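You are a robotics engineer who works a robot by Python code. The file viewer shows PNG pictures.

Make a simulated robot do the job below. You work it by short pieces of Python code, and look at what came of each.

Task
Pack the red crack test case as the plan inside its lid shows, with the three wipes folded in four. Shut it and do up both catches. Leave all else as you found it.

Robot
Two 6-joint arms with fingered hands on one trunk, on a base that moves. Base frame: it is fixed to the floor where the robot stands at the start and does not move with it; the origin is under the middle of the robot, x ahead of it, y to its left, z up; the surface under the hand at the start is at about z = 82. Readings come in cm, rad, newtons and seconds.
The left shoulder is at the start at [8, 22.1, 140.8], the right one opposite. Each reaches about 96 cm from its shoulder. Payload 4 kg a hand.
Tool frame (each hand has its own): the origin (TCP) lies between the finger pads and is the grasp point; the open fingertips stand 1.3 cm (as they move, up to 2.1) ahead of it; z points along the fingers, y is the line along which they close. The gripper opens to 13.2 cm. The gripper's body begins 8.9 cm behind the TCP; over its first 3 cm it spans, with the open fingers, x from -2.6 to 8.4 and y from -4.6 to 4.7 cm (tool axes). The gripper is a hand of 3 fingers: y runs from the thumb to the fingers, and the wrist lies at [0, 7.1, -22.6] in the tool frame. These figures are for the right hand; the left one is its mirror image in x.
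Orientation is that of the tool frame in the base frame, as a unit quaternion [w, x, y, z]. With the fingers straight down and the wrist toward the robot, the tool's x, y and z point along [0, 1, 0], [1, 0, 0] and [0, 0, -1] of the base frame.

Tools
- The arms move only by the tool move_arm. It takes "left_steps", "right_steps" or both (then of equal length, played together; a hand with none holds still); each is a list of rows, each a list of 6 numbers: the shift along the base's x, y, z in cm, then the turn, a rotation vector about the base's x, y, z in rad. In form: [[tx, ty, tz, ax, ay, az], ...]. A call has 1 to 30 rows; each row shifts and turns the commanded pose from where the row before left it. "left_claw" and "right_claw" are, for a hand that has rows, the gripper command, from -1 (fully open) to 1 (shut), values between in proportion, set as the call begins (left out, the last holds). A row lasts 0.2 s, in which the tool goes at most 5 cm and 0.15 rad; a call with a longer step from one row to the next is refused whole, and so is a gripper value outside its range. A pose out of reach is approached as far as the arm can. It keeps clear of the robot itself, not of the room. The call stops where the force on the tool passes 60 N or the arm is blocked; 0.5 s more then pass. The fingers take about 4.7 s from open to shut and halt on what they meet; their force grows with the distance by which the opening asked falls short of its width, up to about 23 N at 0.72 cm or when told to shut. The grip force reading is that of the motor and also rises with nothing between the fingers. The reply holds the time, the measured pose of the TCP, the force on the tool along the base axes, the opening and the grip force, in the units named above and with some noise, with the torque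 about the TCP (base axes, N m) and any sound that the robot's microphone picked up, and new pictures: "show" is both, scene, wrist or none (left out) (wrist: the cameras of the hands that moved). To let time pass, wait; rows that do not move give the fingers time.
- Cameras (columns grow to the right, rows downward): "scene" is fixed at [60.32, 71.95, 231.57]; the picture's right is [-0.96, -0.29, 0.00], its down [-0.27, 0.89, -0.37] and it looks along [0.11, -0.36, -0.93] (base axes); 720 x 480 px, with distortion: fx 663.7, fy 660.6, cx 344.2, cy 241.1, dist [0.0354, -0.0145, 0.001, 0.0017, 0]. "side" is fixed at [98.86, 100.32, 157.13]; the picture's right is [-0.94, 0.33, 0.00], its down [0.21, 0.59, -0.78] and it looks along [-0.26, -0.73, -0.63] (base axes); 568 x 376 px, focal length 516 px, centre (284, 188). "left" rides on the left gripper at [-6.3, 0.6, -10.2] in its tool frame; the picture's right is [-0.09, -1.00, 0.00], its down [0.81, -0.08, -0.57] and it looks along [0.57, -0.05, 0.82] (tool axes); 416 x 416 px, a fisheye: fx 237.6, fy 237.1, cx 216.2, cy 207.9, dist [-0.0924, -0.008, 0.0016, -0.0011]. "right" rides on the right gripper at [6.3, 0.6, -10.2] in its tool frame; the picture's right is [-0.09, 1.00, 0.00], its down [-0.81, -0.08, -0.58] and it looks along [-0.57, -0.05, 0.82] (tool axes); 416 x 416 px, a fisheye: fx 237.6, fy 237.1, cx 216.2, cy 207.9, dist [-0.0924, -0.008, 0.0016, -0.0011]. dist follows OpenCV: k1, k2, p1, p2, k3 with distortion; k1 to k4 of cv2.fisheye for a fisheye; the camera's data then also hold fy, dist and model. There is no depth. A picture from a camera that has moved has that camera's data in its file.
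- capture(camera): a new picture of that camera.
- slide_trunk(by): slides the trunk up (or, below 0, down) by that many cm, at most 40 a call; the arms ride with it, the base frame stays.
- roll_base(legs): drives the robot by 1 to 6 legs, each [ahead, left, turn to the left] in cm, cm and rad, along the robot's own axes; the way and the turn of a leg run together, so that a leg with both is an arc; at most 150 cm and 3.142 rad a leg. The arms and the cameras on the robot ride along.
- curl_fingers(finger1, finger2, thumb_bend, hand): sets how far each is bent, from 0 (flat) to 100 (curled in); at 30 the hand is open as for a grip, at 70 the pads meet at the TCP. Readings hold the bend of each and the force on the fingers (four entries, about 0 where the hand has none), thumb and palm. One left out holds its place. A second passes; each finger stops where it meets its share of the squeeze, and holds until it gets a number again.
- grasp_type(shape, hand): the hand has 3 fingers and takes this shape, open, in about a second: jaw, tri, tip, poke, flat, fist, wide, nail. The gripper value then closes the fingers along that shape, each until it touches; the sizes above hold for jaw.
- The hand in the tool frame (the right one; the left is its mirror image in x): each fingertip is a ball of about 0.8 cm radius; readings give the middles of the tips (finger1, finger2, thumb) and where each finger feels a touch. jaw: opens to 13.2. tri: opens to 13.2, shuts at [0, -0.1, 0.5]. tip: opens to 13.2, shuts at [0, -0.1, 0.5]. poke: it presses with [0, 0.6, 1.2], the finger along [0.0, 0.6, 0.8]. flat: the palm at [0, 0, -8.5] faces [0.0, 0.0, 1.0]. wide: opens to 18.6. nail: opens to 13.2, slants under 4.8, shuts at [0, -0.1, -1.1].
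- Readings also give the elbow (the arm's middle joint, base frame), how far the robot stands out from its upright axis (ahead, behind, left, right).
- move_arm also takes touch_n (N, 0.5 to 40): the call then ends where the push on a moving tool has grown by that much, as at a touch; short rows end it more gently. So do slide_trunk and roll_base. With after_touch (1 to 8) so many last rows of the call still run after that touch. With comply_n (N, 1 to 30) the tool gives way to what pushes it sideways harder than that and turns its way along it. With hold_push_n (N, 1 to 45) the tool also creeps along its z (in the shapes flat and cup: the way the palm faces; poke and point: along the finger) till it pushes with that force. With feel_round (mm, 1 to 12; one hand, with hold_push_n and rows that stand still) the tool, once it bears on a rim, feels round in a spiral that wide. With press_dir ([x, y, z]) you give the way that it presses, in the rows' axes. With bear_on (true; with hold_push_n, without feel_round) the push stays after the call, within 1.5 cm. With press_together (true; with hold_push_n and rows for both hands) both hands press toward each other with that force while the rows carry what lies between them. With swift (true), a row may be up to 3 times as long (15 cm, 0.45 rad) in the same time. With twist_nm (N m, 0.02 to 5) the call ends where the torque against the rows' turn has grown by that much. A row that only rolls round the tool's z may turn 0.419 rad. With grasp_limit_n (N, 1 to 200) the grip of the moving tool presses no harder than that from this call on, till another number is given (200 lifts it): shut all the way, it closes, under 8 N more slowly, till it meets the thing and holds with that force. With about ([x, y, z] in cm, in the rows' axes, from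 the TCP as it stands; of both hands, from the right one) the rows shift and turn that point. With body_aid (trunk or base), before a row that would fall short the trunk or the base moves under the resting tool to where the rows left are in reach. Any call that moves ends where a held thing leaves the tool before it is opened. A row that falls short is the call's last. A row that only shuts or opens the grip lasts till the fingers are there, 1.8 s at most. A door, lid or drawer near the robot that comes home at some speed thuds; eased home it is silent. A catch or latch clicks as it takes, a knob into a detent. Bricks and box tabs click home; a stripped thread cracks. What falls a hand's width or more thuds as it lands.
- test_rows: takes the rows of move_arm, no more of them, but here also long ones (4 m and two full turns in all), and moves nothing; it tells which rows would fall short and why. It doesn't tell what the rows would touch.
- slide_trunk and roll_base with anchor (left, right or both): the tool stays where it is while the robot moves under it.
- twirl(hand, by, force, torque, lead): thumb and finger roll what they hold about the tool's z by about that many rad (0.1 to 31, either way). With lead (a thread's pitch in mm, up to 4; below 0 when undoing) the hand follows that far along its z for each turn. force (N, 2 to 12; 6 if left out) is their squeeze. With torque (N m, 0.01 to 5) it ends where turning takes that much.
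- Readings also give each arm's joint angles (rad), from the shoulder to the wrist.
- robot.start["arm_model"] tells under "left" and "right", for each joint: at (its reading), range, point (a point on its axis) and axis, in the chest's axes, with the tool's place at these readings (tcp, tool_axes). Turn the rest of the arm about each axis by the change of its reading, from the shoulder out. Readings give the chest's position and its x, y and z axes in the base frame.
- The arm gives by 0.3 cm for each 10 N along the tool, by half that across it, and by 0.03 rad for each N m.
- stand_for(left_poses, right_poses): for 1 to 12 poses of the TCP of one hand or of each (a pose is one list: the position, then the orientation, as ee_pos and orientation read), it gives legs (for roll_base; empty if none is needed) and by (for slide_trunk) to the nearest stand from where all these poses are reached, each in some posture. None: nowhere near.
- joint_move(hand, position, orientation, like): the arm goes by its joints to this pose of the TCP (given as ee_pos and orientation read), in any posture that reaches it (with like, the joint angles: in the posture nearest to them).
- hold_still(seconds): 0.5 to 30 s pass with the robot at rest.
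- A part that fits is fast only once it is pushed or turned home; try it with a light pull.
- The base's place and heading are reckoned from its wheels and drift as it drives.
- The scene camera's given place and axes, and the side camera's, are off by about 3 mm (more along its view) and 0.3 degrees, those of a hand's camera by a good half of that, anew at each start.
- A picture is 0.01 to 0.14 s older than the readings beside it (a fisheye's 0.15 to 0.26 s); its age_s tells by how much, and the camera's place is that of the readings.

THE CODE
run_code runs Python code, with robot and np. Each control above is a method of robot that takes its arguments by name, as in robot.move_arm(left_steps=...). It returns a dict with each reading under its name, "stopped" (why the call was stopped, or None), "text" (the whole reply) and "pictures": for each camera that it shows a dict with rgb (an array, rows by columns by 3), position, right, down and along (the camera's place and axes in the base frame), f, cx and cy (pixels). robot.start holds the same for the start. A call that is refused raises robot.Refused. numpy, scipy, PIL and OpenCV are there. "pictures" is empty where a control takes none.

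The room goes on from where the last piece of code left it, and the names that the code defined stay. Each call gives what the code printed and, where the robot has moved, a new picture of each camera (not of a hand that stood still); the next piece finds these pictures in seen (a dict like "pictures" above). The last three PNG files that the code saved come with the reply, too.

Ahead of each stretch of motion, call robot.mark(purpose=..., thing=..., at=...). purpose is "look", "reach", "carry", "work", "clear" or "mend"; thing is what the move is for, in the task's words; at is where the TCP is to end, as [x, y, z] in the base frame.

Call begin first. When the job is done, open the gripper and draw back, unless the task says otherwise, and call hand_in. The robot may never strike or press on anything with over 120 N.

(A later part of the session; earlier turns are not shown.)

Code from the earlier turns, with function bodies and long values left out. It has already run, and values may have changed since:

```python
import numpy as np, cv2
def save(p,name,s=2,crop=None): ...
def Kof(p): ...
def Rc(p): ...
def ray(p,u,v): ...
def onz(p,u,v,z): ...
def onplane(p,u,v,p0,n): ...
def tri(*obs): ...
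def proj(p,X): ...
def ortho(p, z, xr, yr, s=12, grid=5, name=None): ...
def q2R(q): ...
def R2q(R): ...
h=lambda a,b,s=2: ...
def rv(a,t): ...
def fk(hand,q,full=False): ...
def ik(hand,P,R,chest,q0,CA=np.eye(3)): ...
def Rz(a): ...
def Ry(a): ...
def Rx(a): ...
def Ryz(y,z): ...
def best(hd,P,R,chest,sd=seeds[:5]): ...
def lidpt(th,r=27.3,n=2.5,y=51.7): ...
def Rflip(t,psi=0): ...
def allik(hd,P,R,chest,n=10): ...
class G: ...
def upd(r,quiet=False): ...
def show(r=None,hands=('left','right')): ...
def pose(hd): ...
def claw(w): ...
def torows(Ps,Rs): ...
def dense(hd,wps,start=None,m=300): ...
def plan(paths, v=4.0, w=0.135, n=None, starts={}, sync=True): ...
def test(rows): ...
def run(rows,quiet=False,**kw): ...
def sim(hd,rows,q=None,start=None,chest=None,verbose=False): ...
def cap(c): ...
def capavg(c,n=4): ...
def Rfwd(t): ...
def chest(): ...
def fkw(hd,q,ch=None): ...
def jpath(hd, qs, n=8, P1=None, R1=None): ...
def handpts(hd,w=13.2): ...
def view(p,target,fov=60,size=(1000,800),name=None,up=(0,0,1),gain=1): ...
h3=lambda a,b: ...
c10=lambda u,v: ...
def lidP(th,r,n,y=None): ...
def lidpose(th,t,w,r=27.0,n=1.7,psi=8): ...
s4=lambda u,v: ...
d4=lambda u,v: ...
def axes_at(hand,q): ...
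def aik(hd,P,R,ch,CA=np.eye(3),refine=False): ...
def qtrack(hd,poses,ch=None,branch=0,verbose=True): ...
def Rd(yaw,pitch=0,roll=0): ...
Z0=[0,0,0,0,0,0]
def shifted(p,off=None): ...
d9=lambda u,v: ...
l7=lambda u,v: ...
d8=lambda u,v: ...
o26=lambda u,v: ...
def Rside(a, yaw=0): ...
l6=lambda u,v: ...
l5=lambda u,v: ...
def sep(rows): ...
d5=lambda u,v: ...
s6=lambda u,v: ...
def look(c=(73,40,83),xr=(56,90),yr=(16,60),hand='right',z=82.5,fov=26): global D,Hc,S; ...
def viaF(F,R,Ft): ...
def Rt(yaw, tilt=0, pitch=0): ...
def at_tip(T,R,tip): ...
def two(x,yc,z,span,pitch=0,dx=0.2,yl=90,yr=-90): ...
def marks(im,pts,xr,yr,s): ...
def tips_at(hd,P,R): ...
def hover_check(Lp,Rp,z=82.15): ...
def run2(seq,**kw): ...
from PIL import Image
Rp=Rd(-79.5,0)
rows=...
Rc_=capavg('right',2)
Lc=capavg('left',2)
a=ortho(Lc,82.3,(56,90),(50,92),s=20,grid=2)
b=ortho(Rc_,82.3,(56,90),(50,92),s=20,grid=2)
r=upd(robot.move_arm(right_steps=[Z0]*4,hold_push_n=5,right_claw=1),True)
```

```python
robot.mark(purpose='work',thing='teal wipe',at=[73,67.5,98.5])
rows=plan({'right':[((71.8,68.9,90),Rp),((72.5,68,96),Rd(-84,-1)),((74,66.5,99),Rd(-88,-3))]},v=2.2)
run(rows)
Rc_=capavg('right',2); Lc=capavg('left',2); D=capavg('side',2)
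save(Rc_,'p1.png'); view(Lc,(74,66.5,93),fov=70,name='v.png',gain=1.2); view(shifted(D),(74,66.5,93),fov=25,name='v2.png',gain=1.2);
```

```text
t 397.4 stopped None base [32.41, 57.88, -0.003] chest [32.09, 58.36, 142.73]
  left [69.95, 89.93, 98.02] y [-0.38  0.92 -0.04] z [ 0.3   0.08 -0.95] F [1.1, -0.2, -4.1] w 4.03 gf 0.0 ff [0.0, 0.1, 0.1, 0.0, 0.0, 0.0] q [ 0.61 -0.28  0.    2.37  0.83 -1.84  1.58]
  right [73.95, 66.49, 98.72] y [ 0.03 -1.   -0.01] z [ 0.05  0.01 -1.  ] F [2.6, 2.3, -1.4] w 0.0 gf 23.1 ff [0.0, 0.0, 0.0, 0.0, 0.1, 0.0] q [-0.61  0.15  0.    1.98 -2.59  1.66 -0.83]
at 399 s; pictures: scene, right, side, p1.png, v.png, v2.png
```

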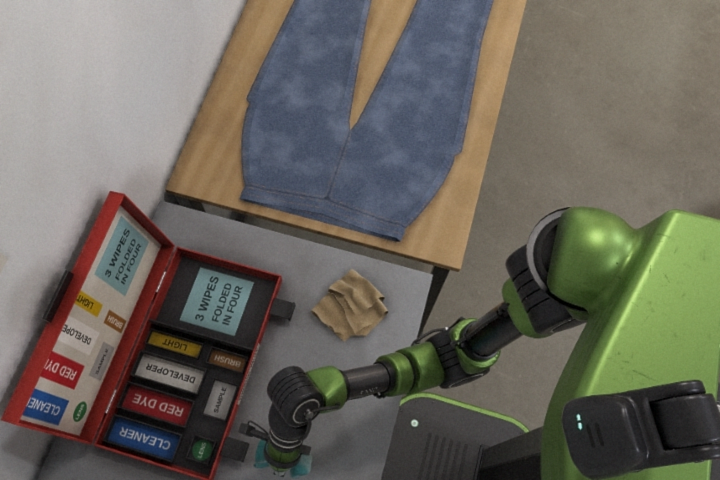

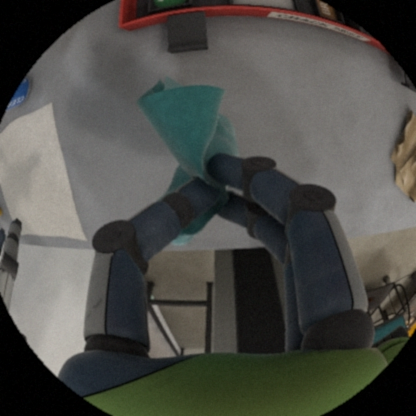

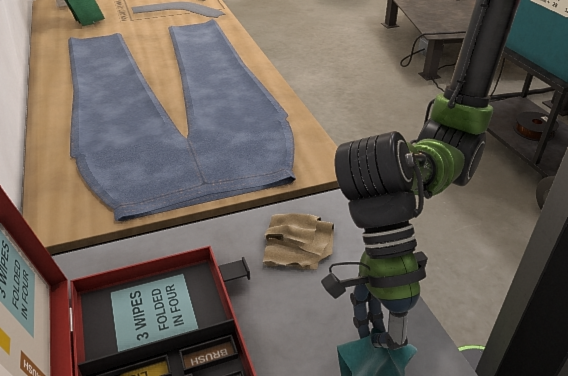

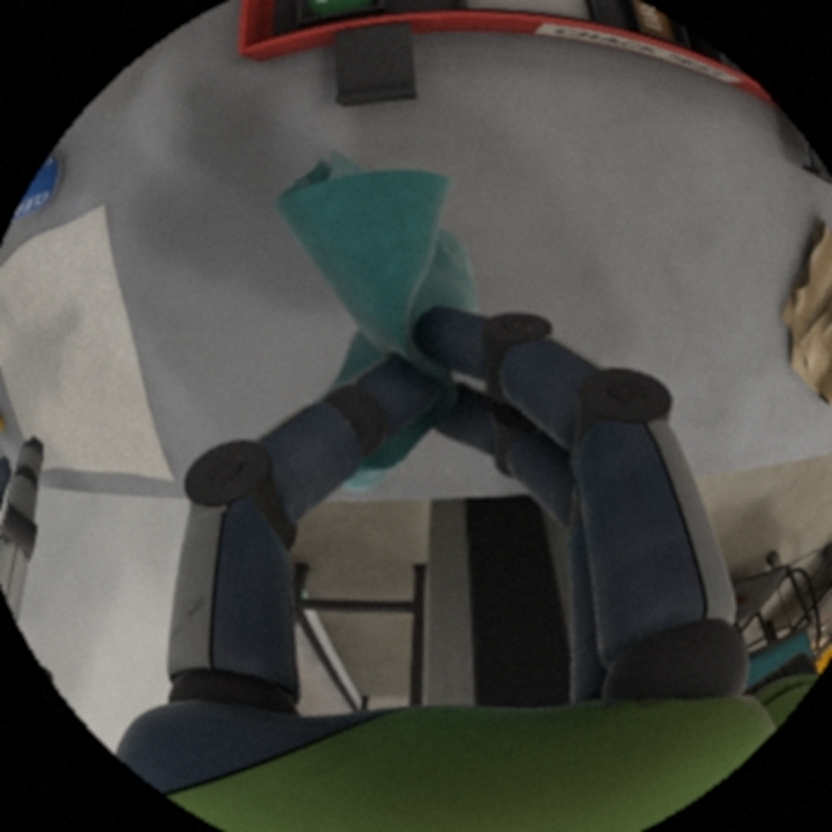

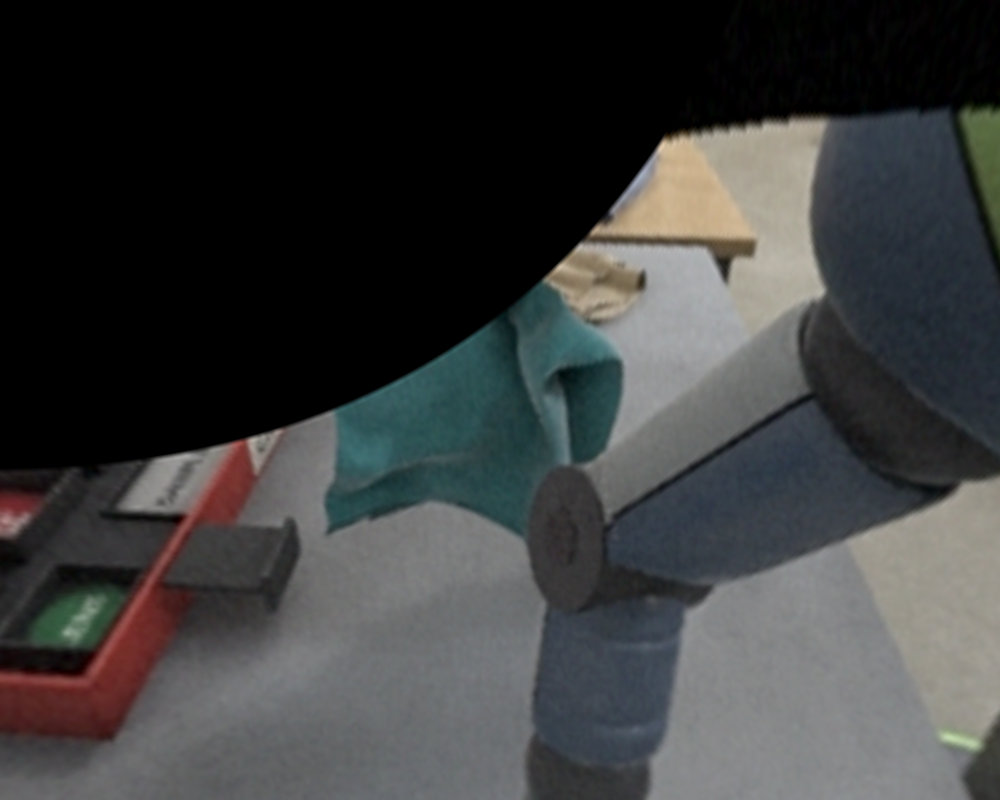

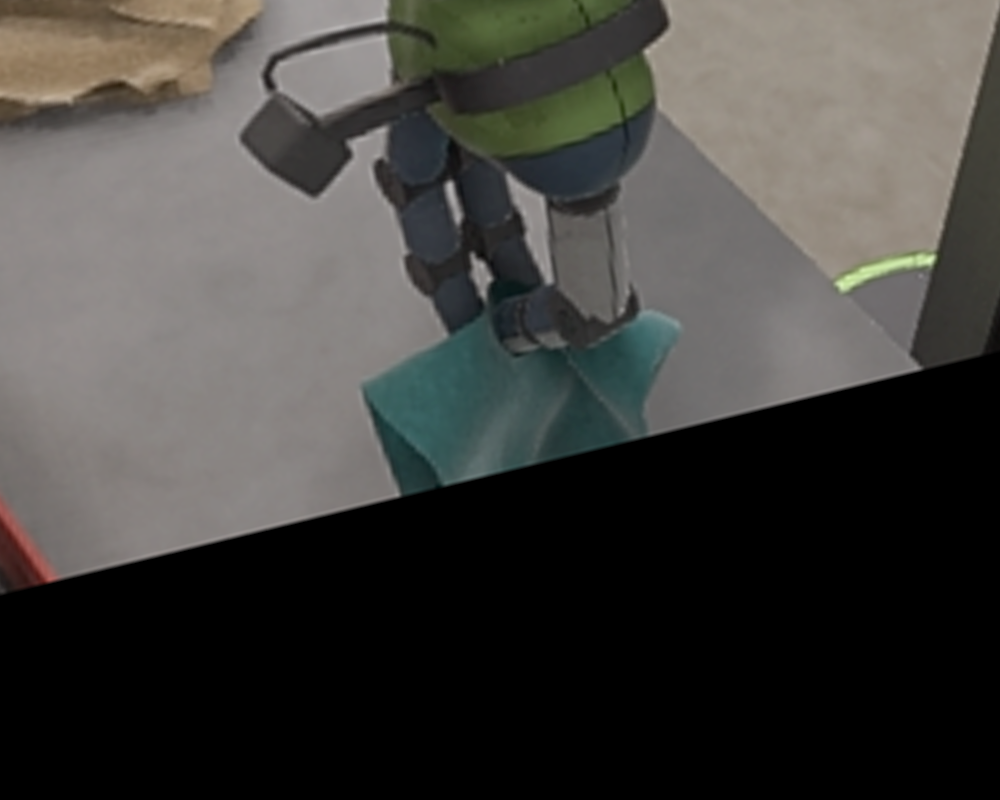

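```python
P,R=pose('right')
def intool(u,v,x): 
    X=onplane(Rc_,u,v,P+R[:,0]*x,R[:,0]); return (R.T@(X-P)).round(2)
print('f distal',intool(260,163.5,2.0),'f mid',intool(312.5,196.5,2.1),'tip',intool(218,163,1.2))
print('th distal',intool(180,202,0.8),'th mid',intool(114,234,1.0))
# divider height from both fixed cameras
S=capavg('scene',3)
view(shifted(D),(100,46,84),fov=26,name='v.png',gain=1.5)
ortho(shifted(S),85,(86,118),(26,56),s=25,grid=2,name='o.png');
ortho(shifted(D),85,(86,118),(26,56),s=25,grid=2,name='o2.png');
```

```text
f distal [ 2.    2.06 -1.03] f mid [ 2.1   3.42 -4.04] tip [1.2  0.18 1.1 ]
th distal [ 0.8  -1.55 -1.76] th mid [ 1.   -3.97 -3.95]
at 401 s; pictures: v.png, o.png, o2.png
```

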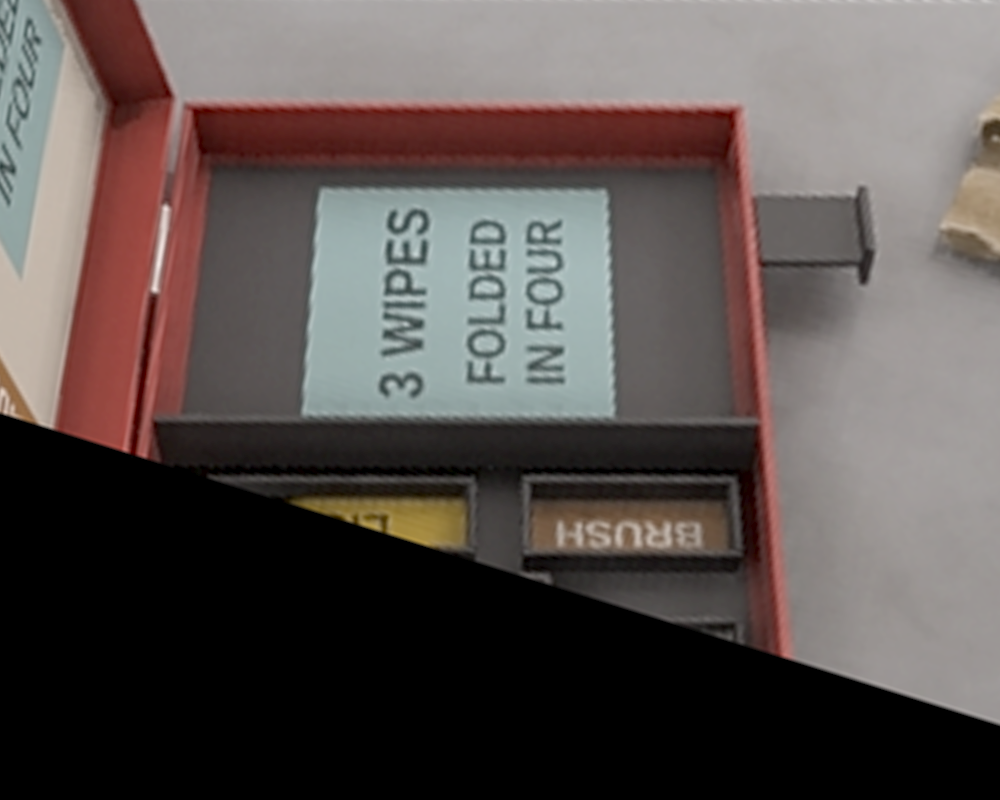

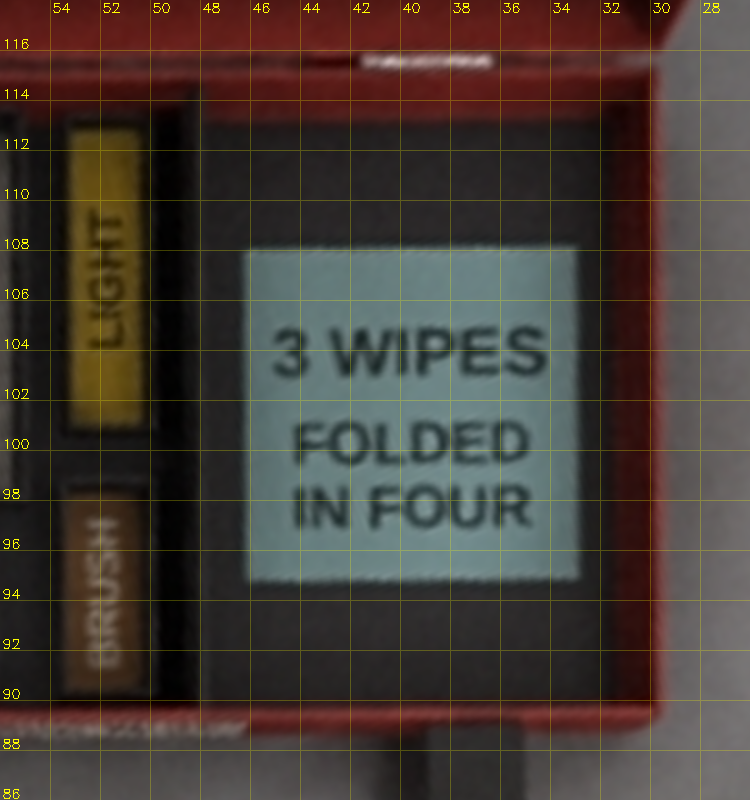

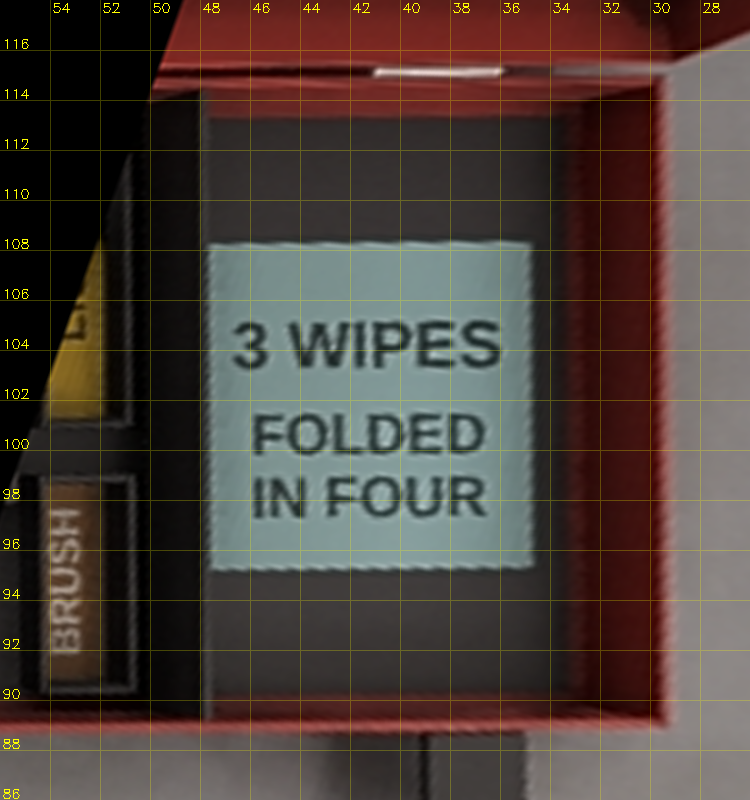

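```python
robot.mark(purpose='carry',thing='teal wipe',at=[102.1,34.7,86.4])
rows=plan({'right':[((83,64,102.5),Rt(-90,6,-5)),((96,58.5,105),Rt(-90,18,-7)),((102,53.5,105.5),Rt(-90,25,-6))]},v=3.2)
test(rows); run(rows,True)
r=upd(robot.slide_trunk(by=-8))
Rc_=capavg('right',2); D=capavg('side',2); S=capavg('scene',2)
save(Rc_,'p1.png'); view(shifted(D),(102,50,90),fov=28,name='v.png',gain=1.3); view(shifted(S),(102,50,90),fov=16,name='v2.png',gain=1.3);
```

```text
TEST 12 rows: every row is in reach
right fingertips at the last pose, as now bent (base frame): [[103.2, 53.3, 105.0], [100.8, 53.2, 104.7], [101.9, 54.2, 105.5]]
t 405.7 stopped None base [32.41, 57.88, -0.003] chest [32.24, 58.3, 134.71]
  left [69.95, 89.9, 90.13] y [-0.38  0.92 -0.04] z [ 0.31  0.08 -0.95] F [0.7, 0.5, -3.7] w 4.05 gf 0.0 ff [0.0, 0.0, 0.0, 0.0, 0.1, 0.0] q [ 0.62 -0.29  0.    2.38  0.83 -1.84  1.58]
  right [102.04, 53.41, 97.58] y [ 0.04 -0.91 -0.42] z [ 0.1   0.42 -0.9 ] F [1.9, 3.1, 0.4] w 0.0 gf 22.9 ff [0.0, 0.0, 0.0, 0.0, 0.0, 0.1] q [-0.02  0.68  0.    1.22 -2.01  1.64 -1.36]
at 406 s; pictures: scene, right, left, side, p1.png, v.png, v2.png
```

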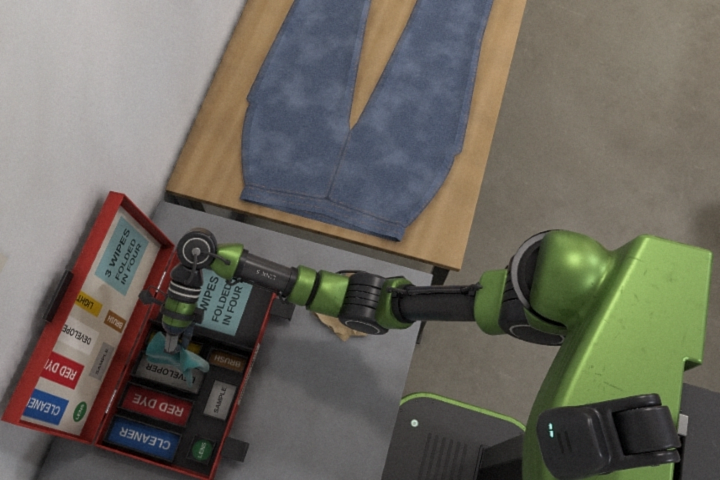

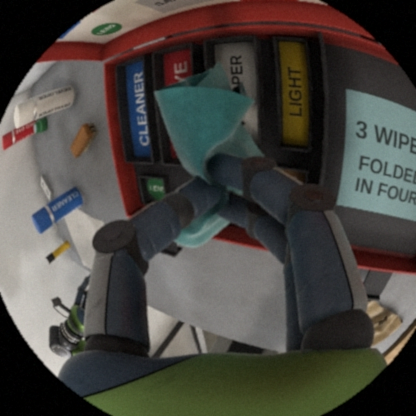

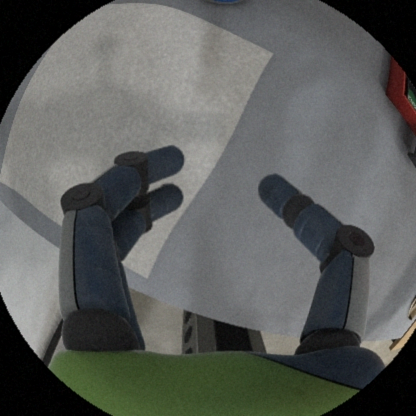

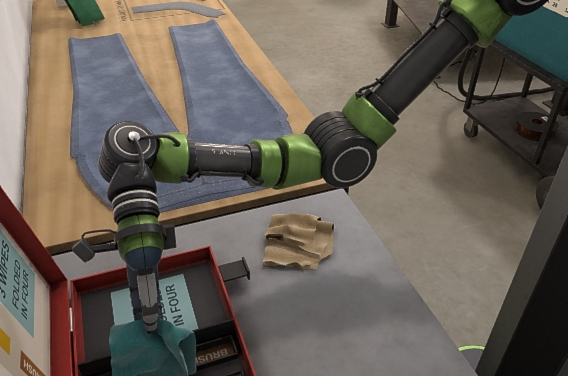

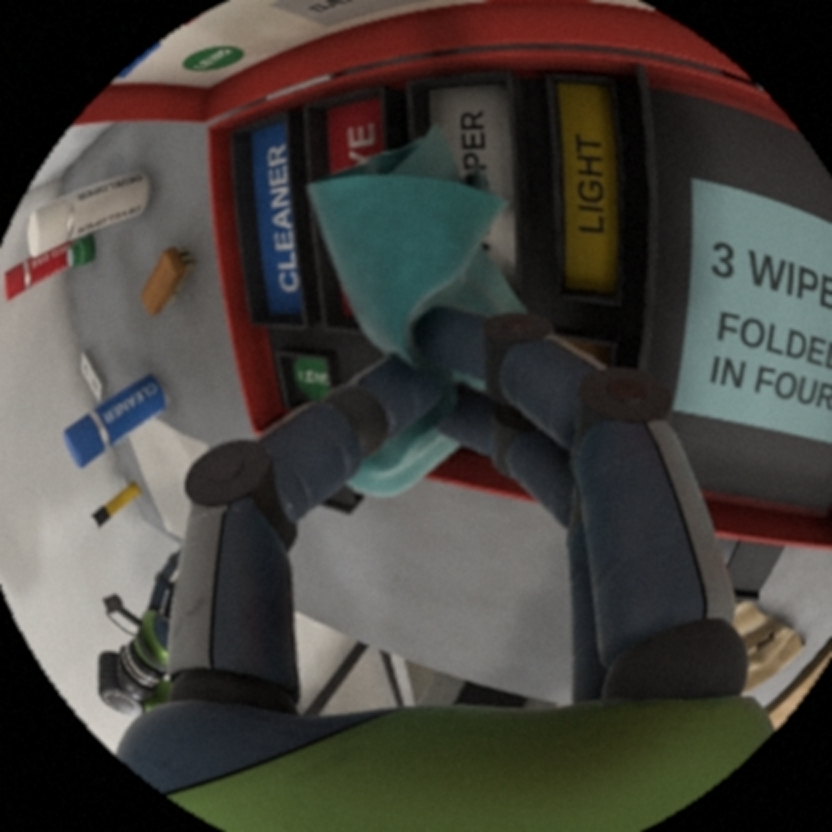

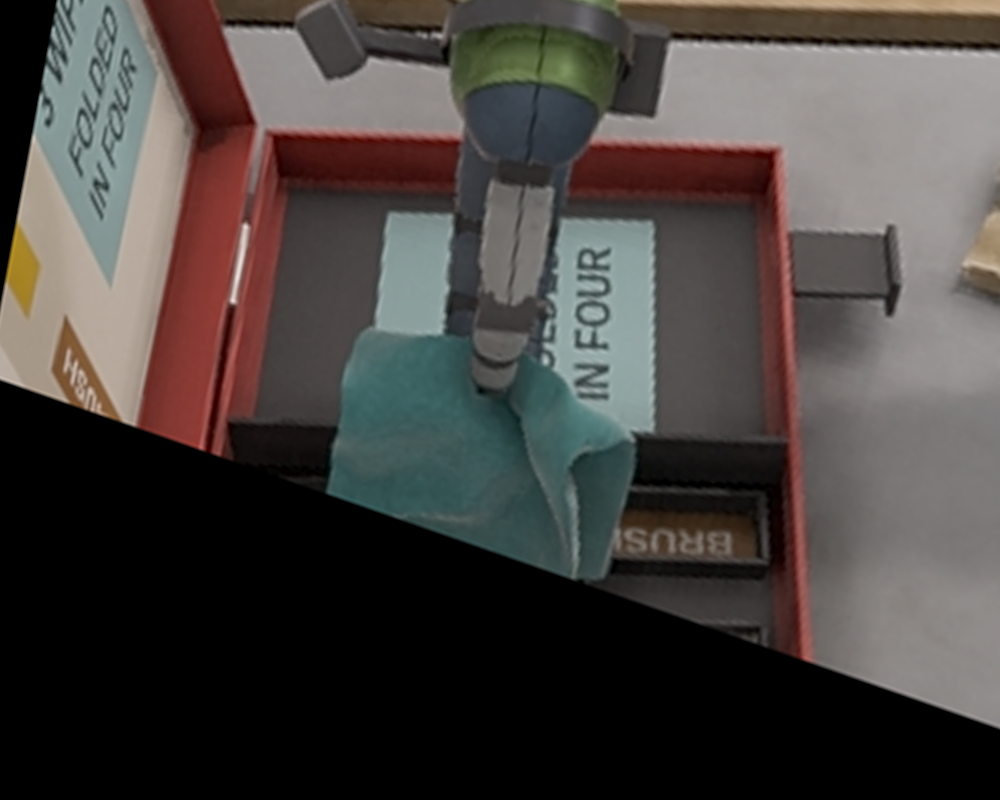

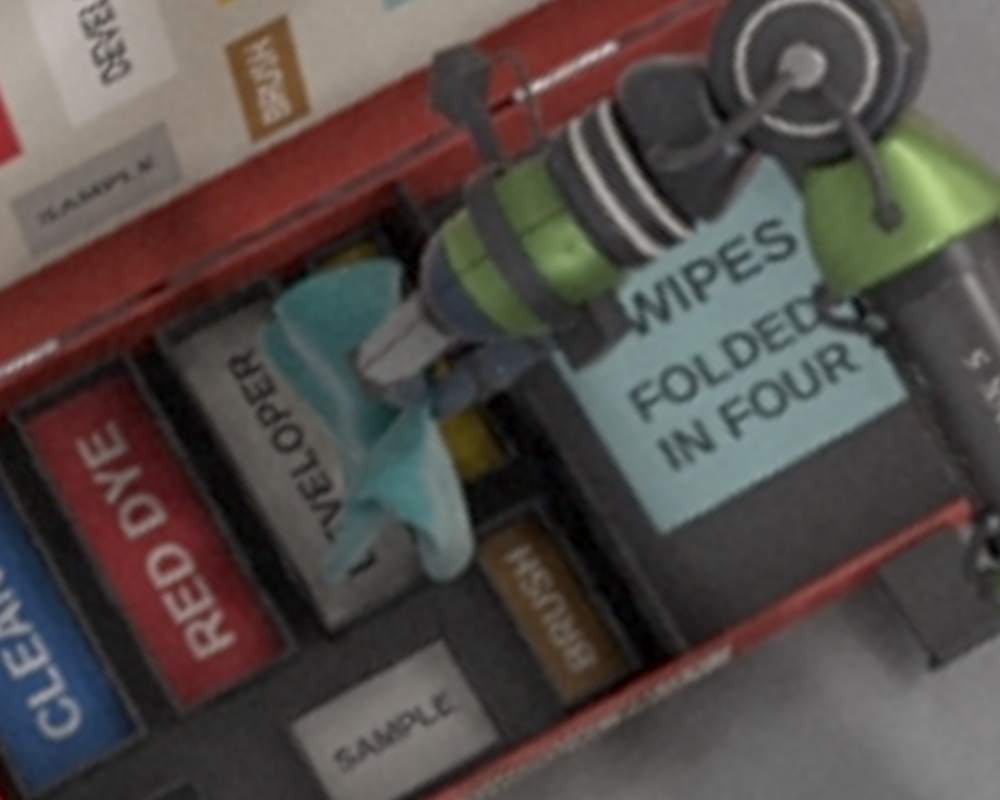

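```python
rows=plan({'right':[((102.1,48.5,95),Rt(-90,28,-5)),((102.1,43,91.8),Rt(-90,30,-4)),((102.1,38,88.6),Rt(-90,28,-3)),((102.1,34.7,86.5),Rt(-90,25,-3))]},v=1.5)
test(rows); run(rows,touch_n=None) if False else run(rows)
Rc_=capavg('right',2); D=capavg('side',2); S=capavg('scene',2)
save(Rc_,'p1.png'); view(shifted(D),(102,40,85),fov=24,name='v.png',gain=1.3); ortho(shifted(S),84,(86,118),(24,56),s=25,grid=2,name='o.png');
```

```text
TEST 16 rows: every row is in reach
right fingertips at the last pose, as now bent (base frame): [[103.2, 34.6, 85.9], [100.8, 34.5, 85.7], [102.0, 35.5, 86.5]]
t 410.7 stopped None base [32.41, 57.88, -0.003] chest [32.2, 58.23, 134.72]
  left [69.91, 89.85, 90.07] y [-0.38  0.92 -0.04] z [ 0.3   0.08 -0.95] F [1.3, 0.0, -4.1] w 4.05 gf 0.0 ff [0.1, 0.1, 0.0, 0.0, 0.1, 0.0] q [ 0.62 -0.29  0.    2.37  0.83 -1.84  1.57]
  right [102.0, 34.81, 86.44] y [ 0.02 -0.91 -0.42] z [ 0.05  0.42 -0.91] F [1.6, 2.8, -0.8] w 0.0 gf 23.3 ff [0.1, 0.1, 0.0, 0.0, 0.0, 0.1] q [ 0.27  0.81  0.    0.64 -2.04  1.75 -1.84]
at 411 s; pictures: scene, right, side, p1.png, v.png, o.png
```

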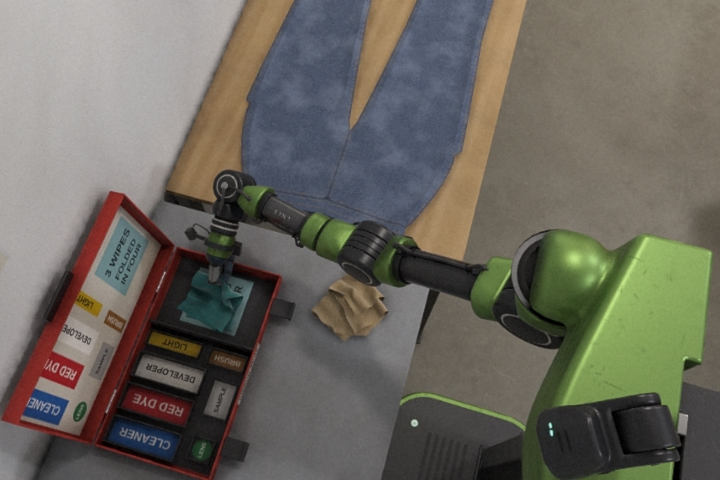

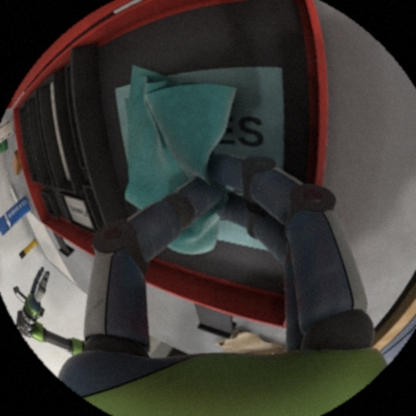

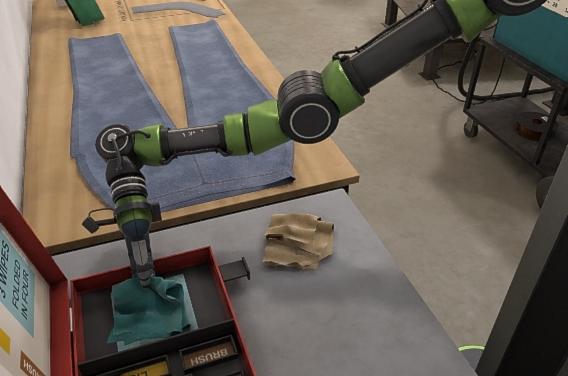

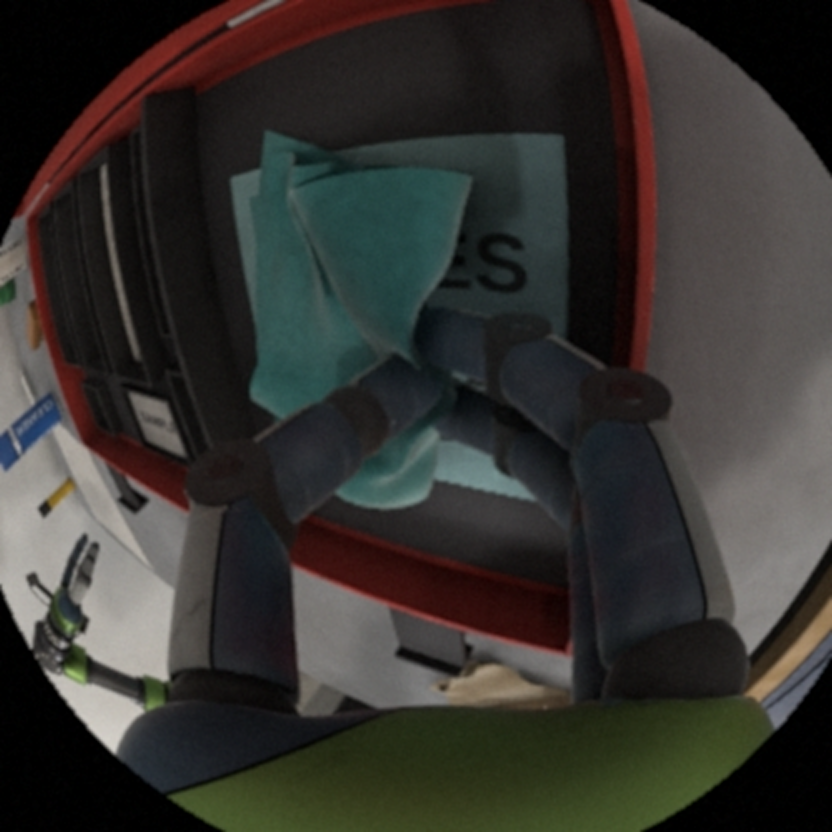

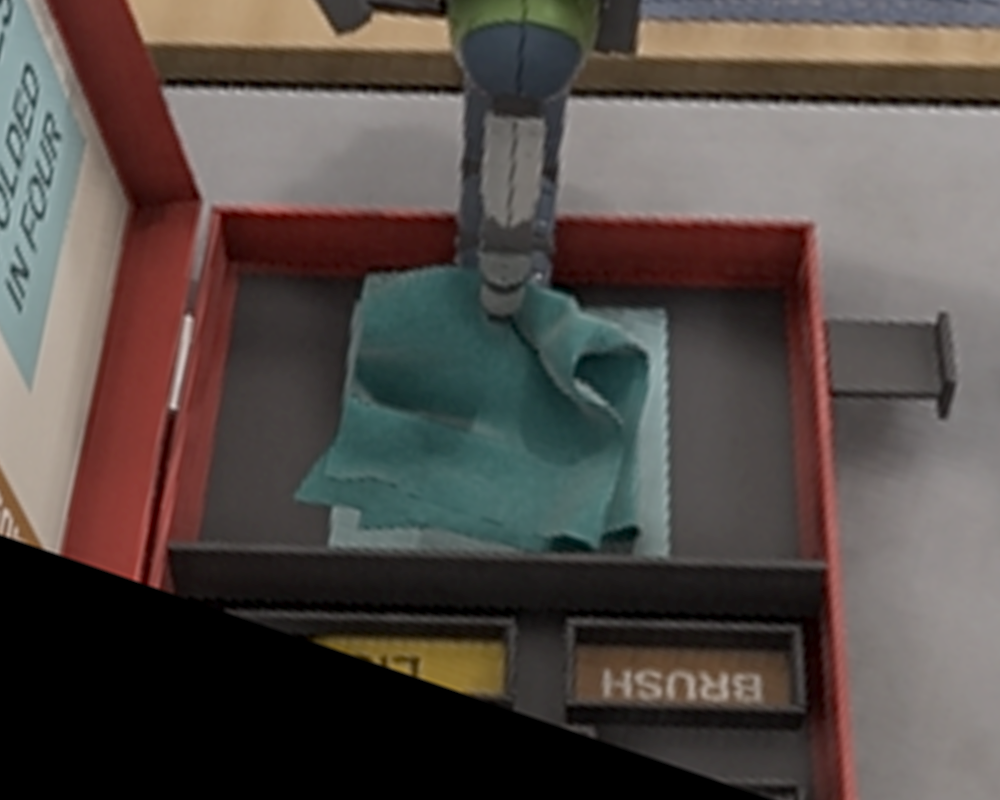

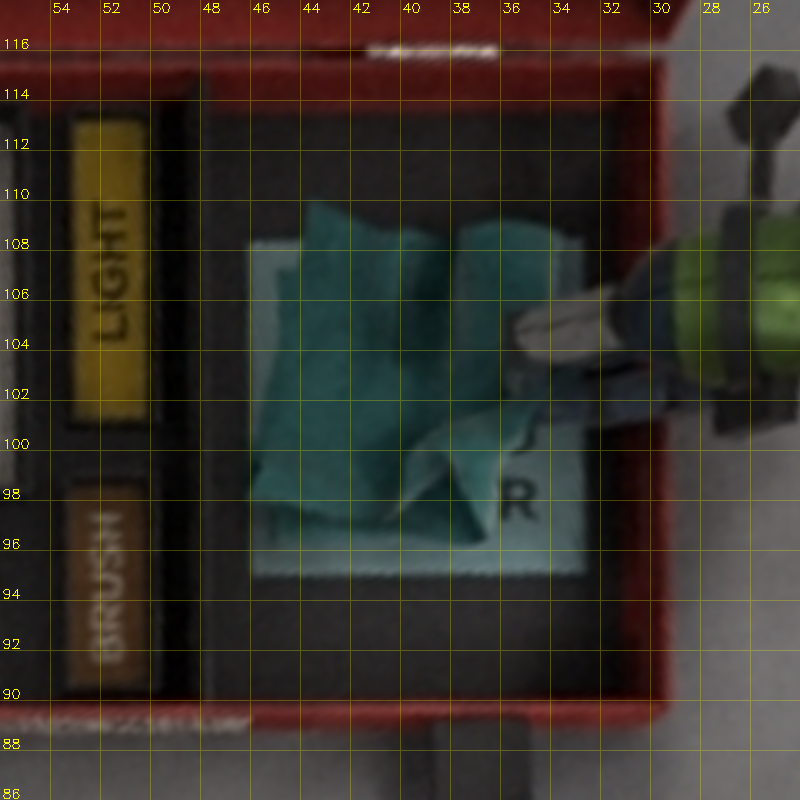

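```python
robot.mark(purpose='clear',thing='teal wipe',at=[101,31,93])
r=upd(robot.move_arm(right_steps=[[0,-0.15,0.15,0,0,0]]*4,right_claw=claw(2.4)),True)
D1=cap('side'); save(cap('right'),'p1.png')
rows=plan({'right':[((102,32.6,88.8),Rt(-90,22,-3)),((100,31.5,94),Rt(-90,12,-6))]},v=2)
run(rows)
Rc_=capavg('right',2); D=capavg('side',2); S=capavg('scene',2)
a=view(shifted(D1),(102,40,85),fov=22,size=(800,640),gain=1.3)['rgb']; b=view(shifted(D),(102,40,85),fov=22,size=(800,640),gain=1.3)['rgb']
Image.fromarray(np.hstack([a,b])).save('v.png')
Image.fromarray(np.hstack([ortho(shifted(S),83.3,(86,118),(24,56),s=25,grid=2),ortho(Rc_,83.3,(86,118),(24,56),s=25,grid=2)])).save('o.png')
```

```text
t 413.7 stopped None base [32.41, 57.88, -0.003] chest [32.17, 58.24, 134.72]
  left [69.9, 89.85, 90.07] y [-0.38  0.92 -0.04] z [ 0.3   0.08 -0.95] F [1.1, 0.3, -4.1] w 4.05 gf 0.1 ff [0.0, 0.0, 0.0, 0.1, 0.0, 0.0] q [ 0.61 -0.29  0.    2.37  0.83 -1.84  1.58]
  right [99.91, 31.53, 94.03] y [ 0.02 -0.98 -0.21] z [ 0.11  0.21 -0.97] F [1.8, 2.6, -1.0] w 2.41 gf 0.1 ff [0.0, 0.0, 0.0, 0.0, 0.1, 0.0] q [ 0.27  0.66  0.    1.22 -2.17  1.91 -1.56]
at 414 s; pictures: scene, right, side, p1.png, v.png, o.png
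```

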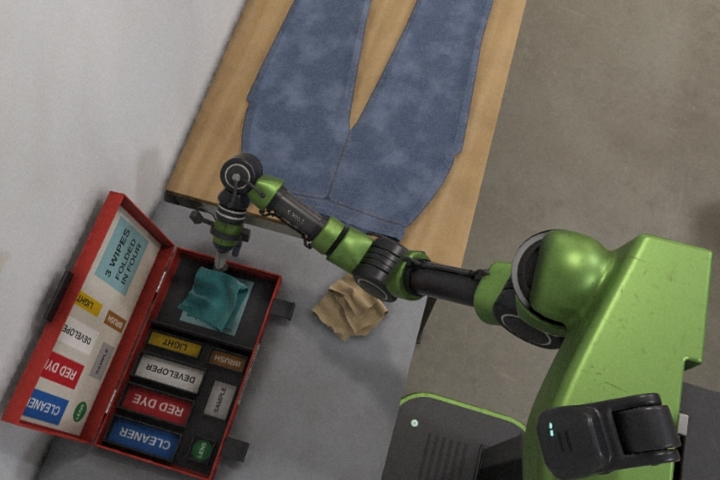

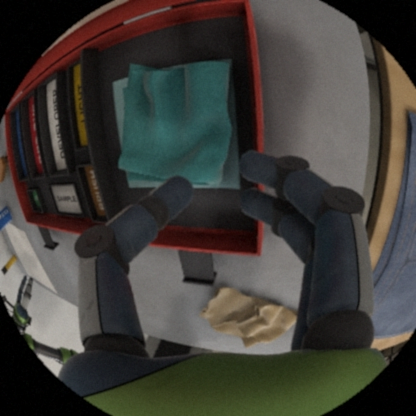

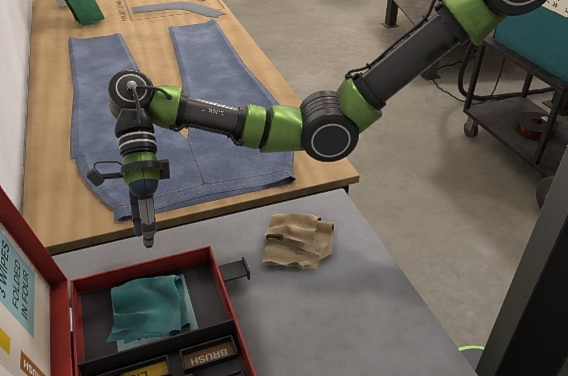

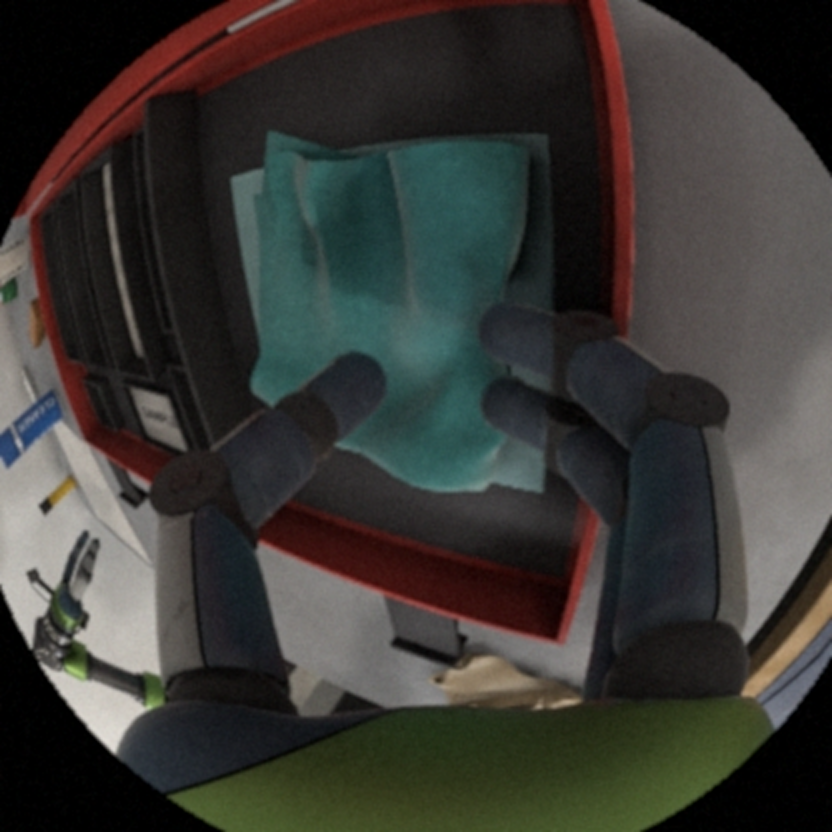

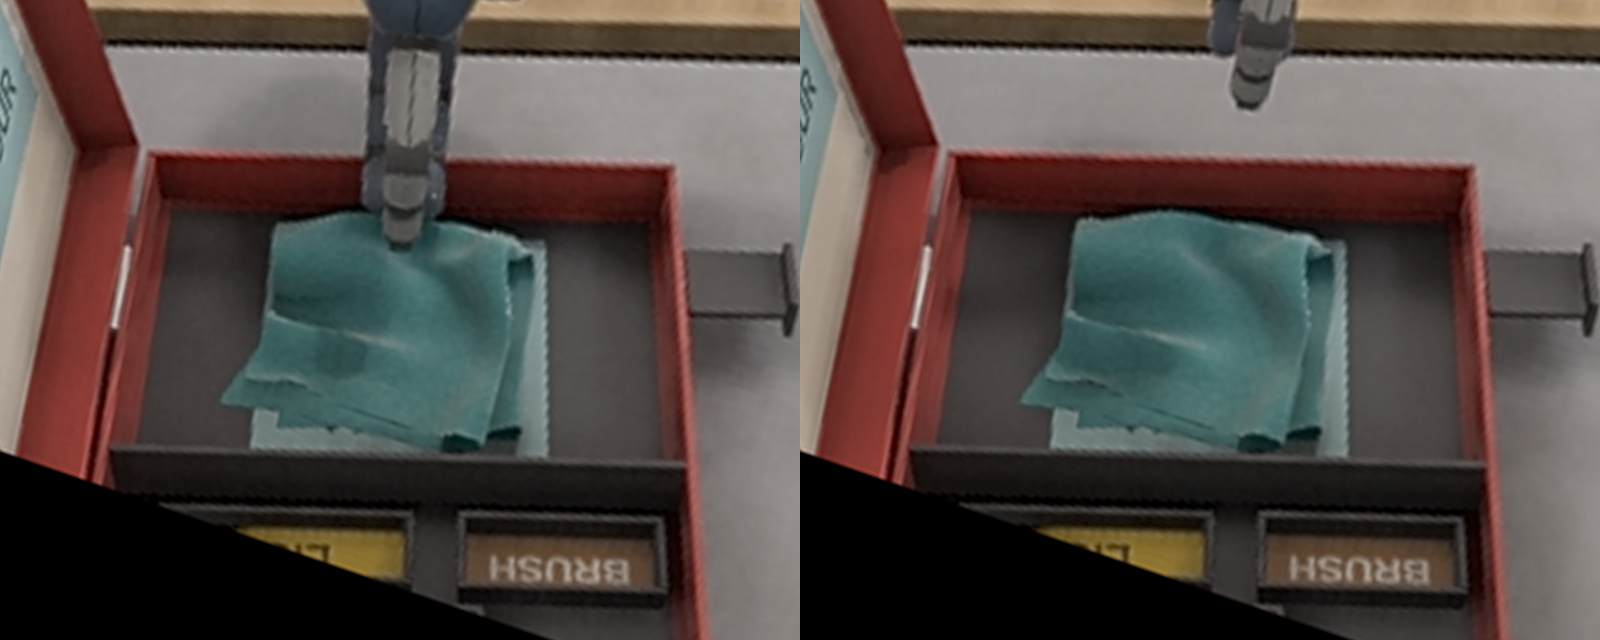

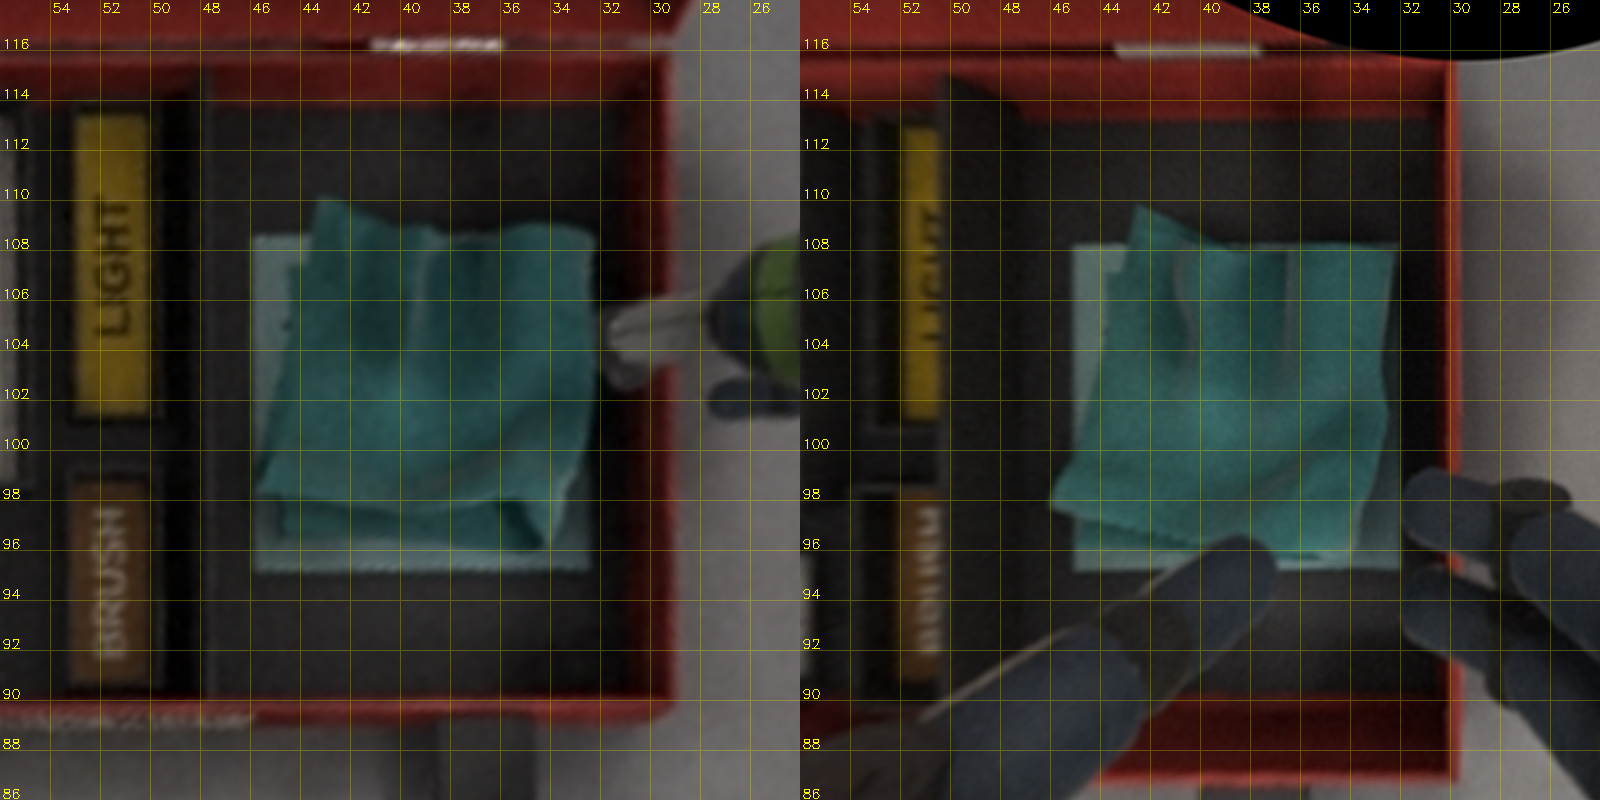

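```python
S=capavg('scene',6); D=capavg('side',6)
Image.fromarray(np.hstack([ortho(shifted(S),82.8,(56,86),(16,46),s=28,grid=2),ortho(shifted(D),82.8,(56,86),(16,46),s=28,grid=2)])).save('o.png')
view(shifted(D),(71,31,83),fov=12,name='v.png',gain=1.2)
view(Rc_,(71,31,83),fov=35,name='v2.png',gain=1.2);
# teal height
a=shifted(S); b=shifted(D)
```

```text
at 414 s; pictures: o.png, v.png, v2.png
```

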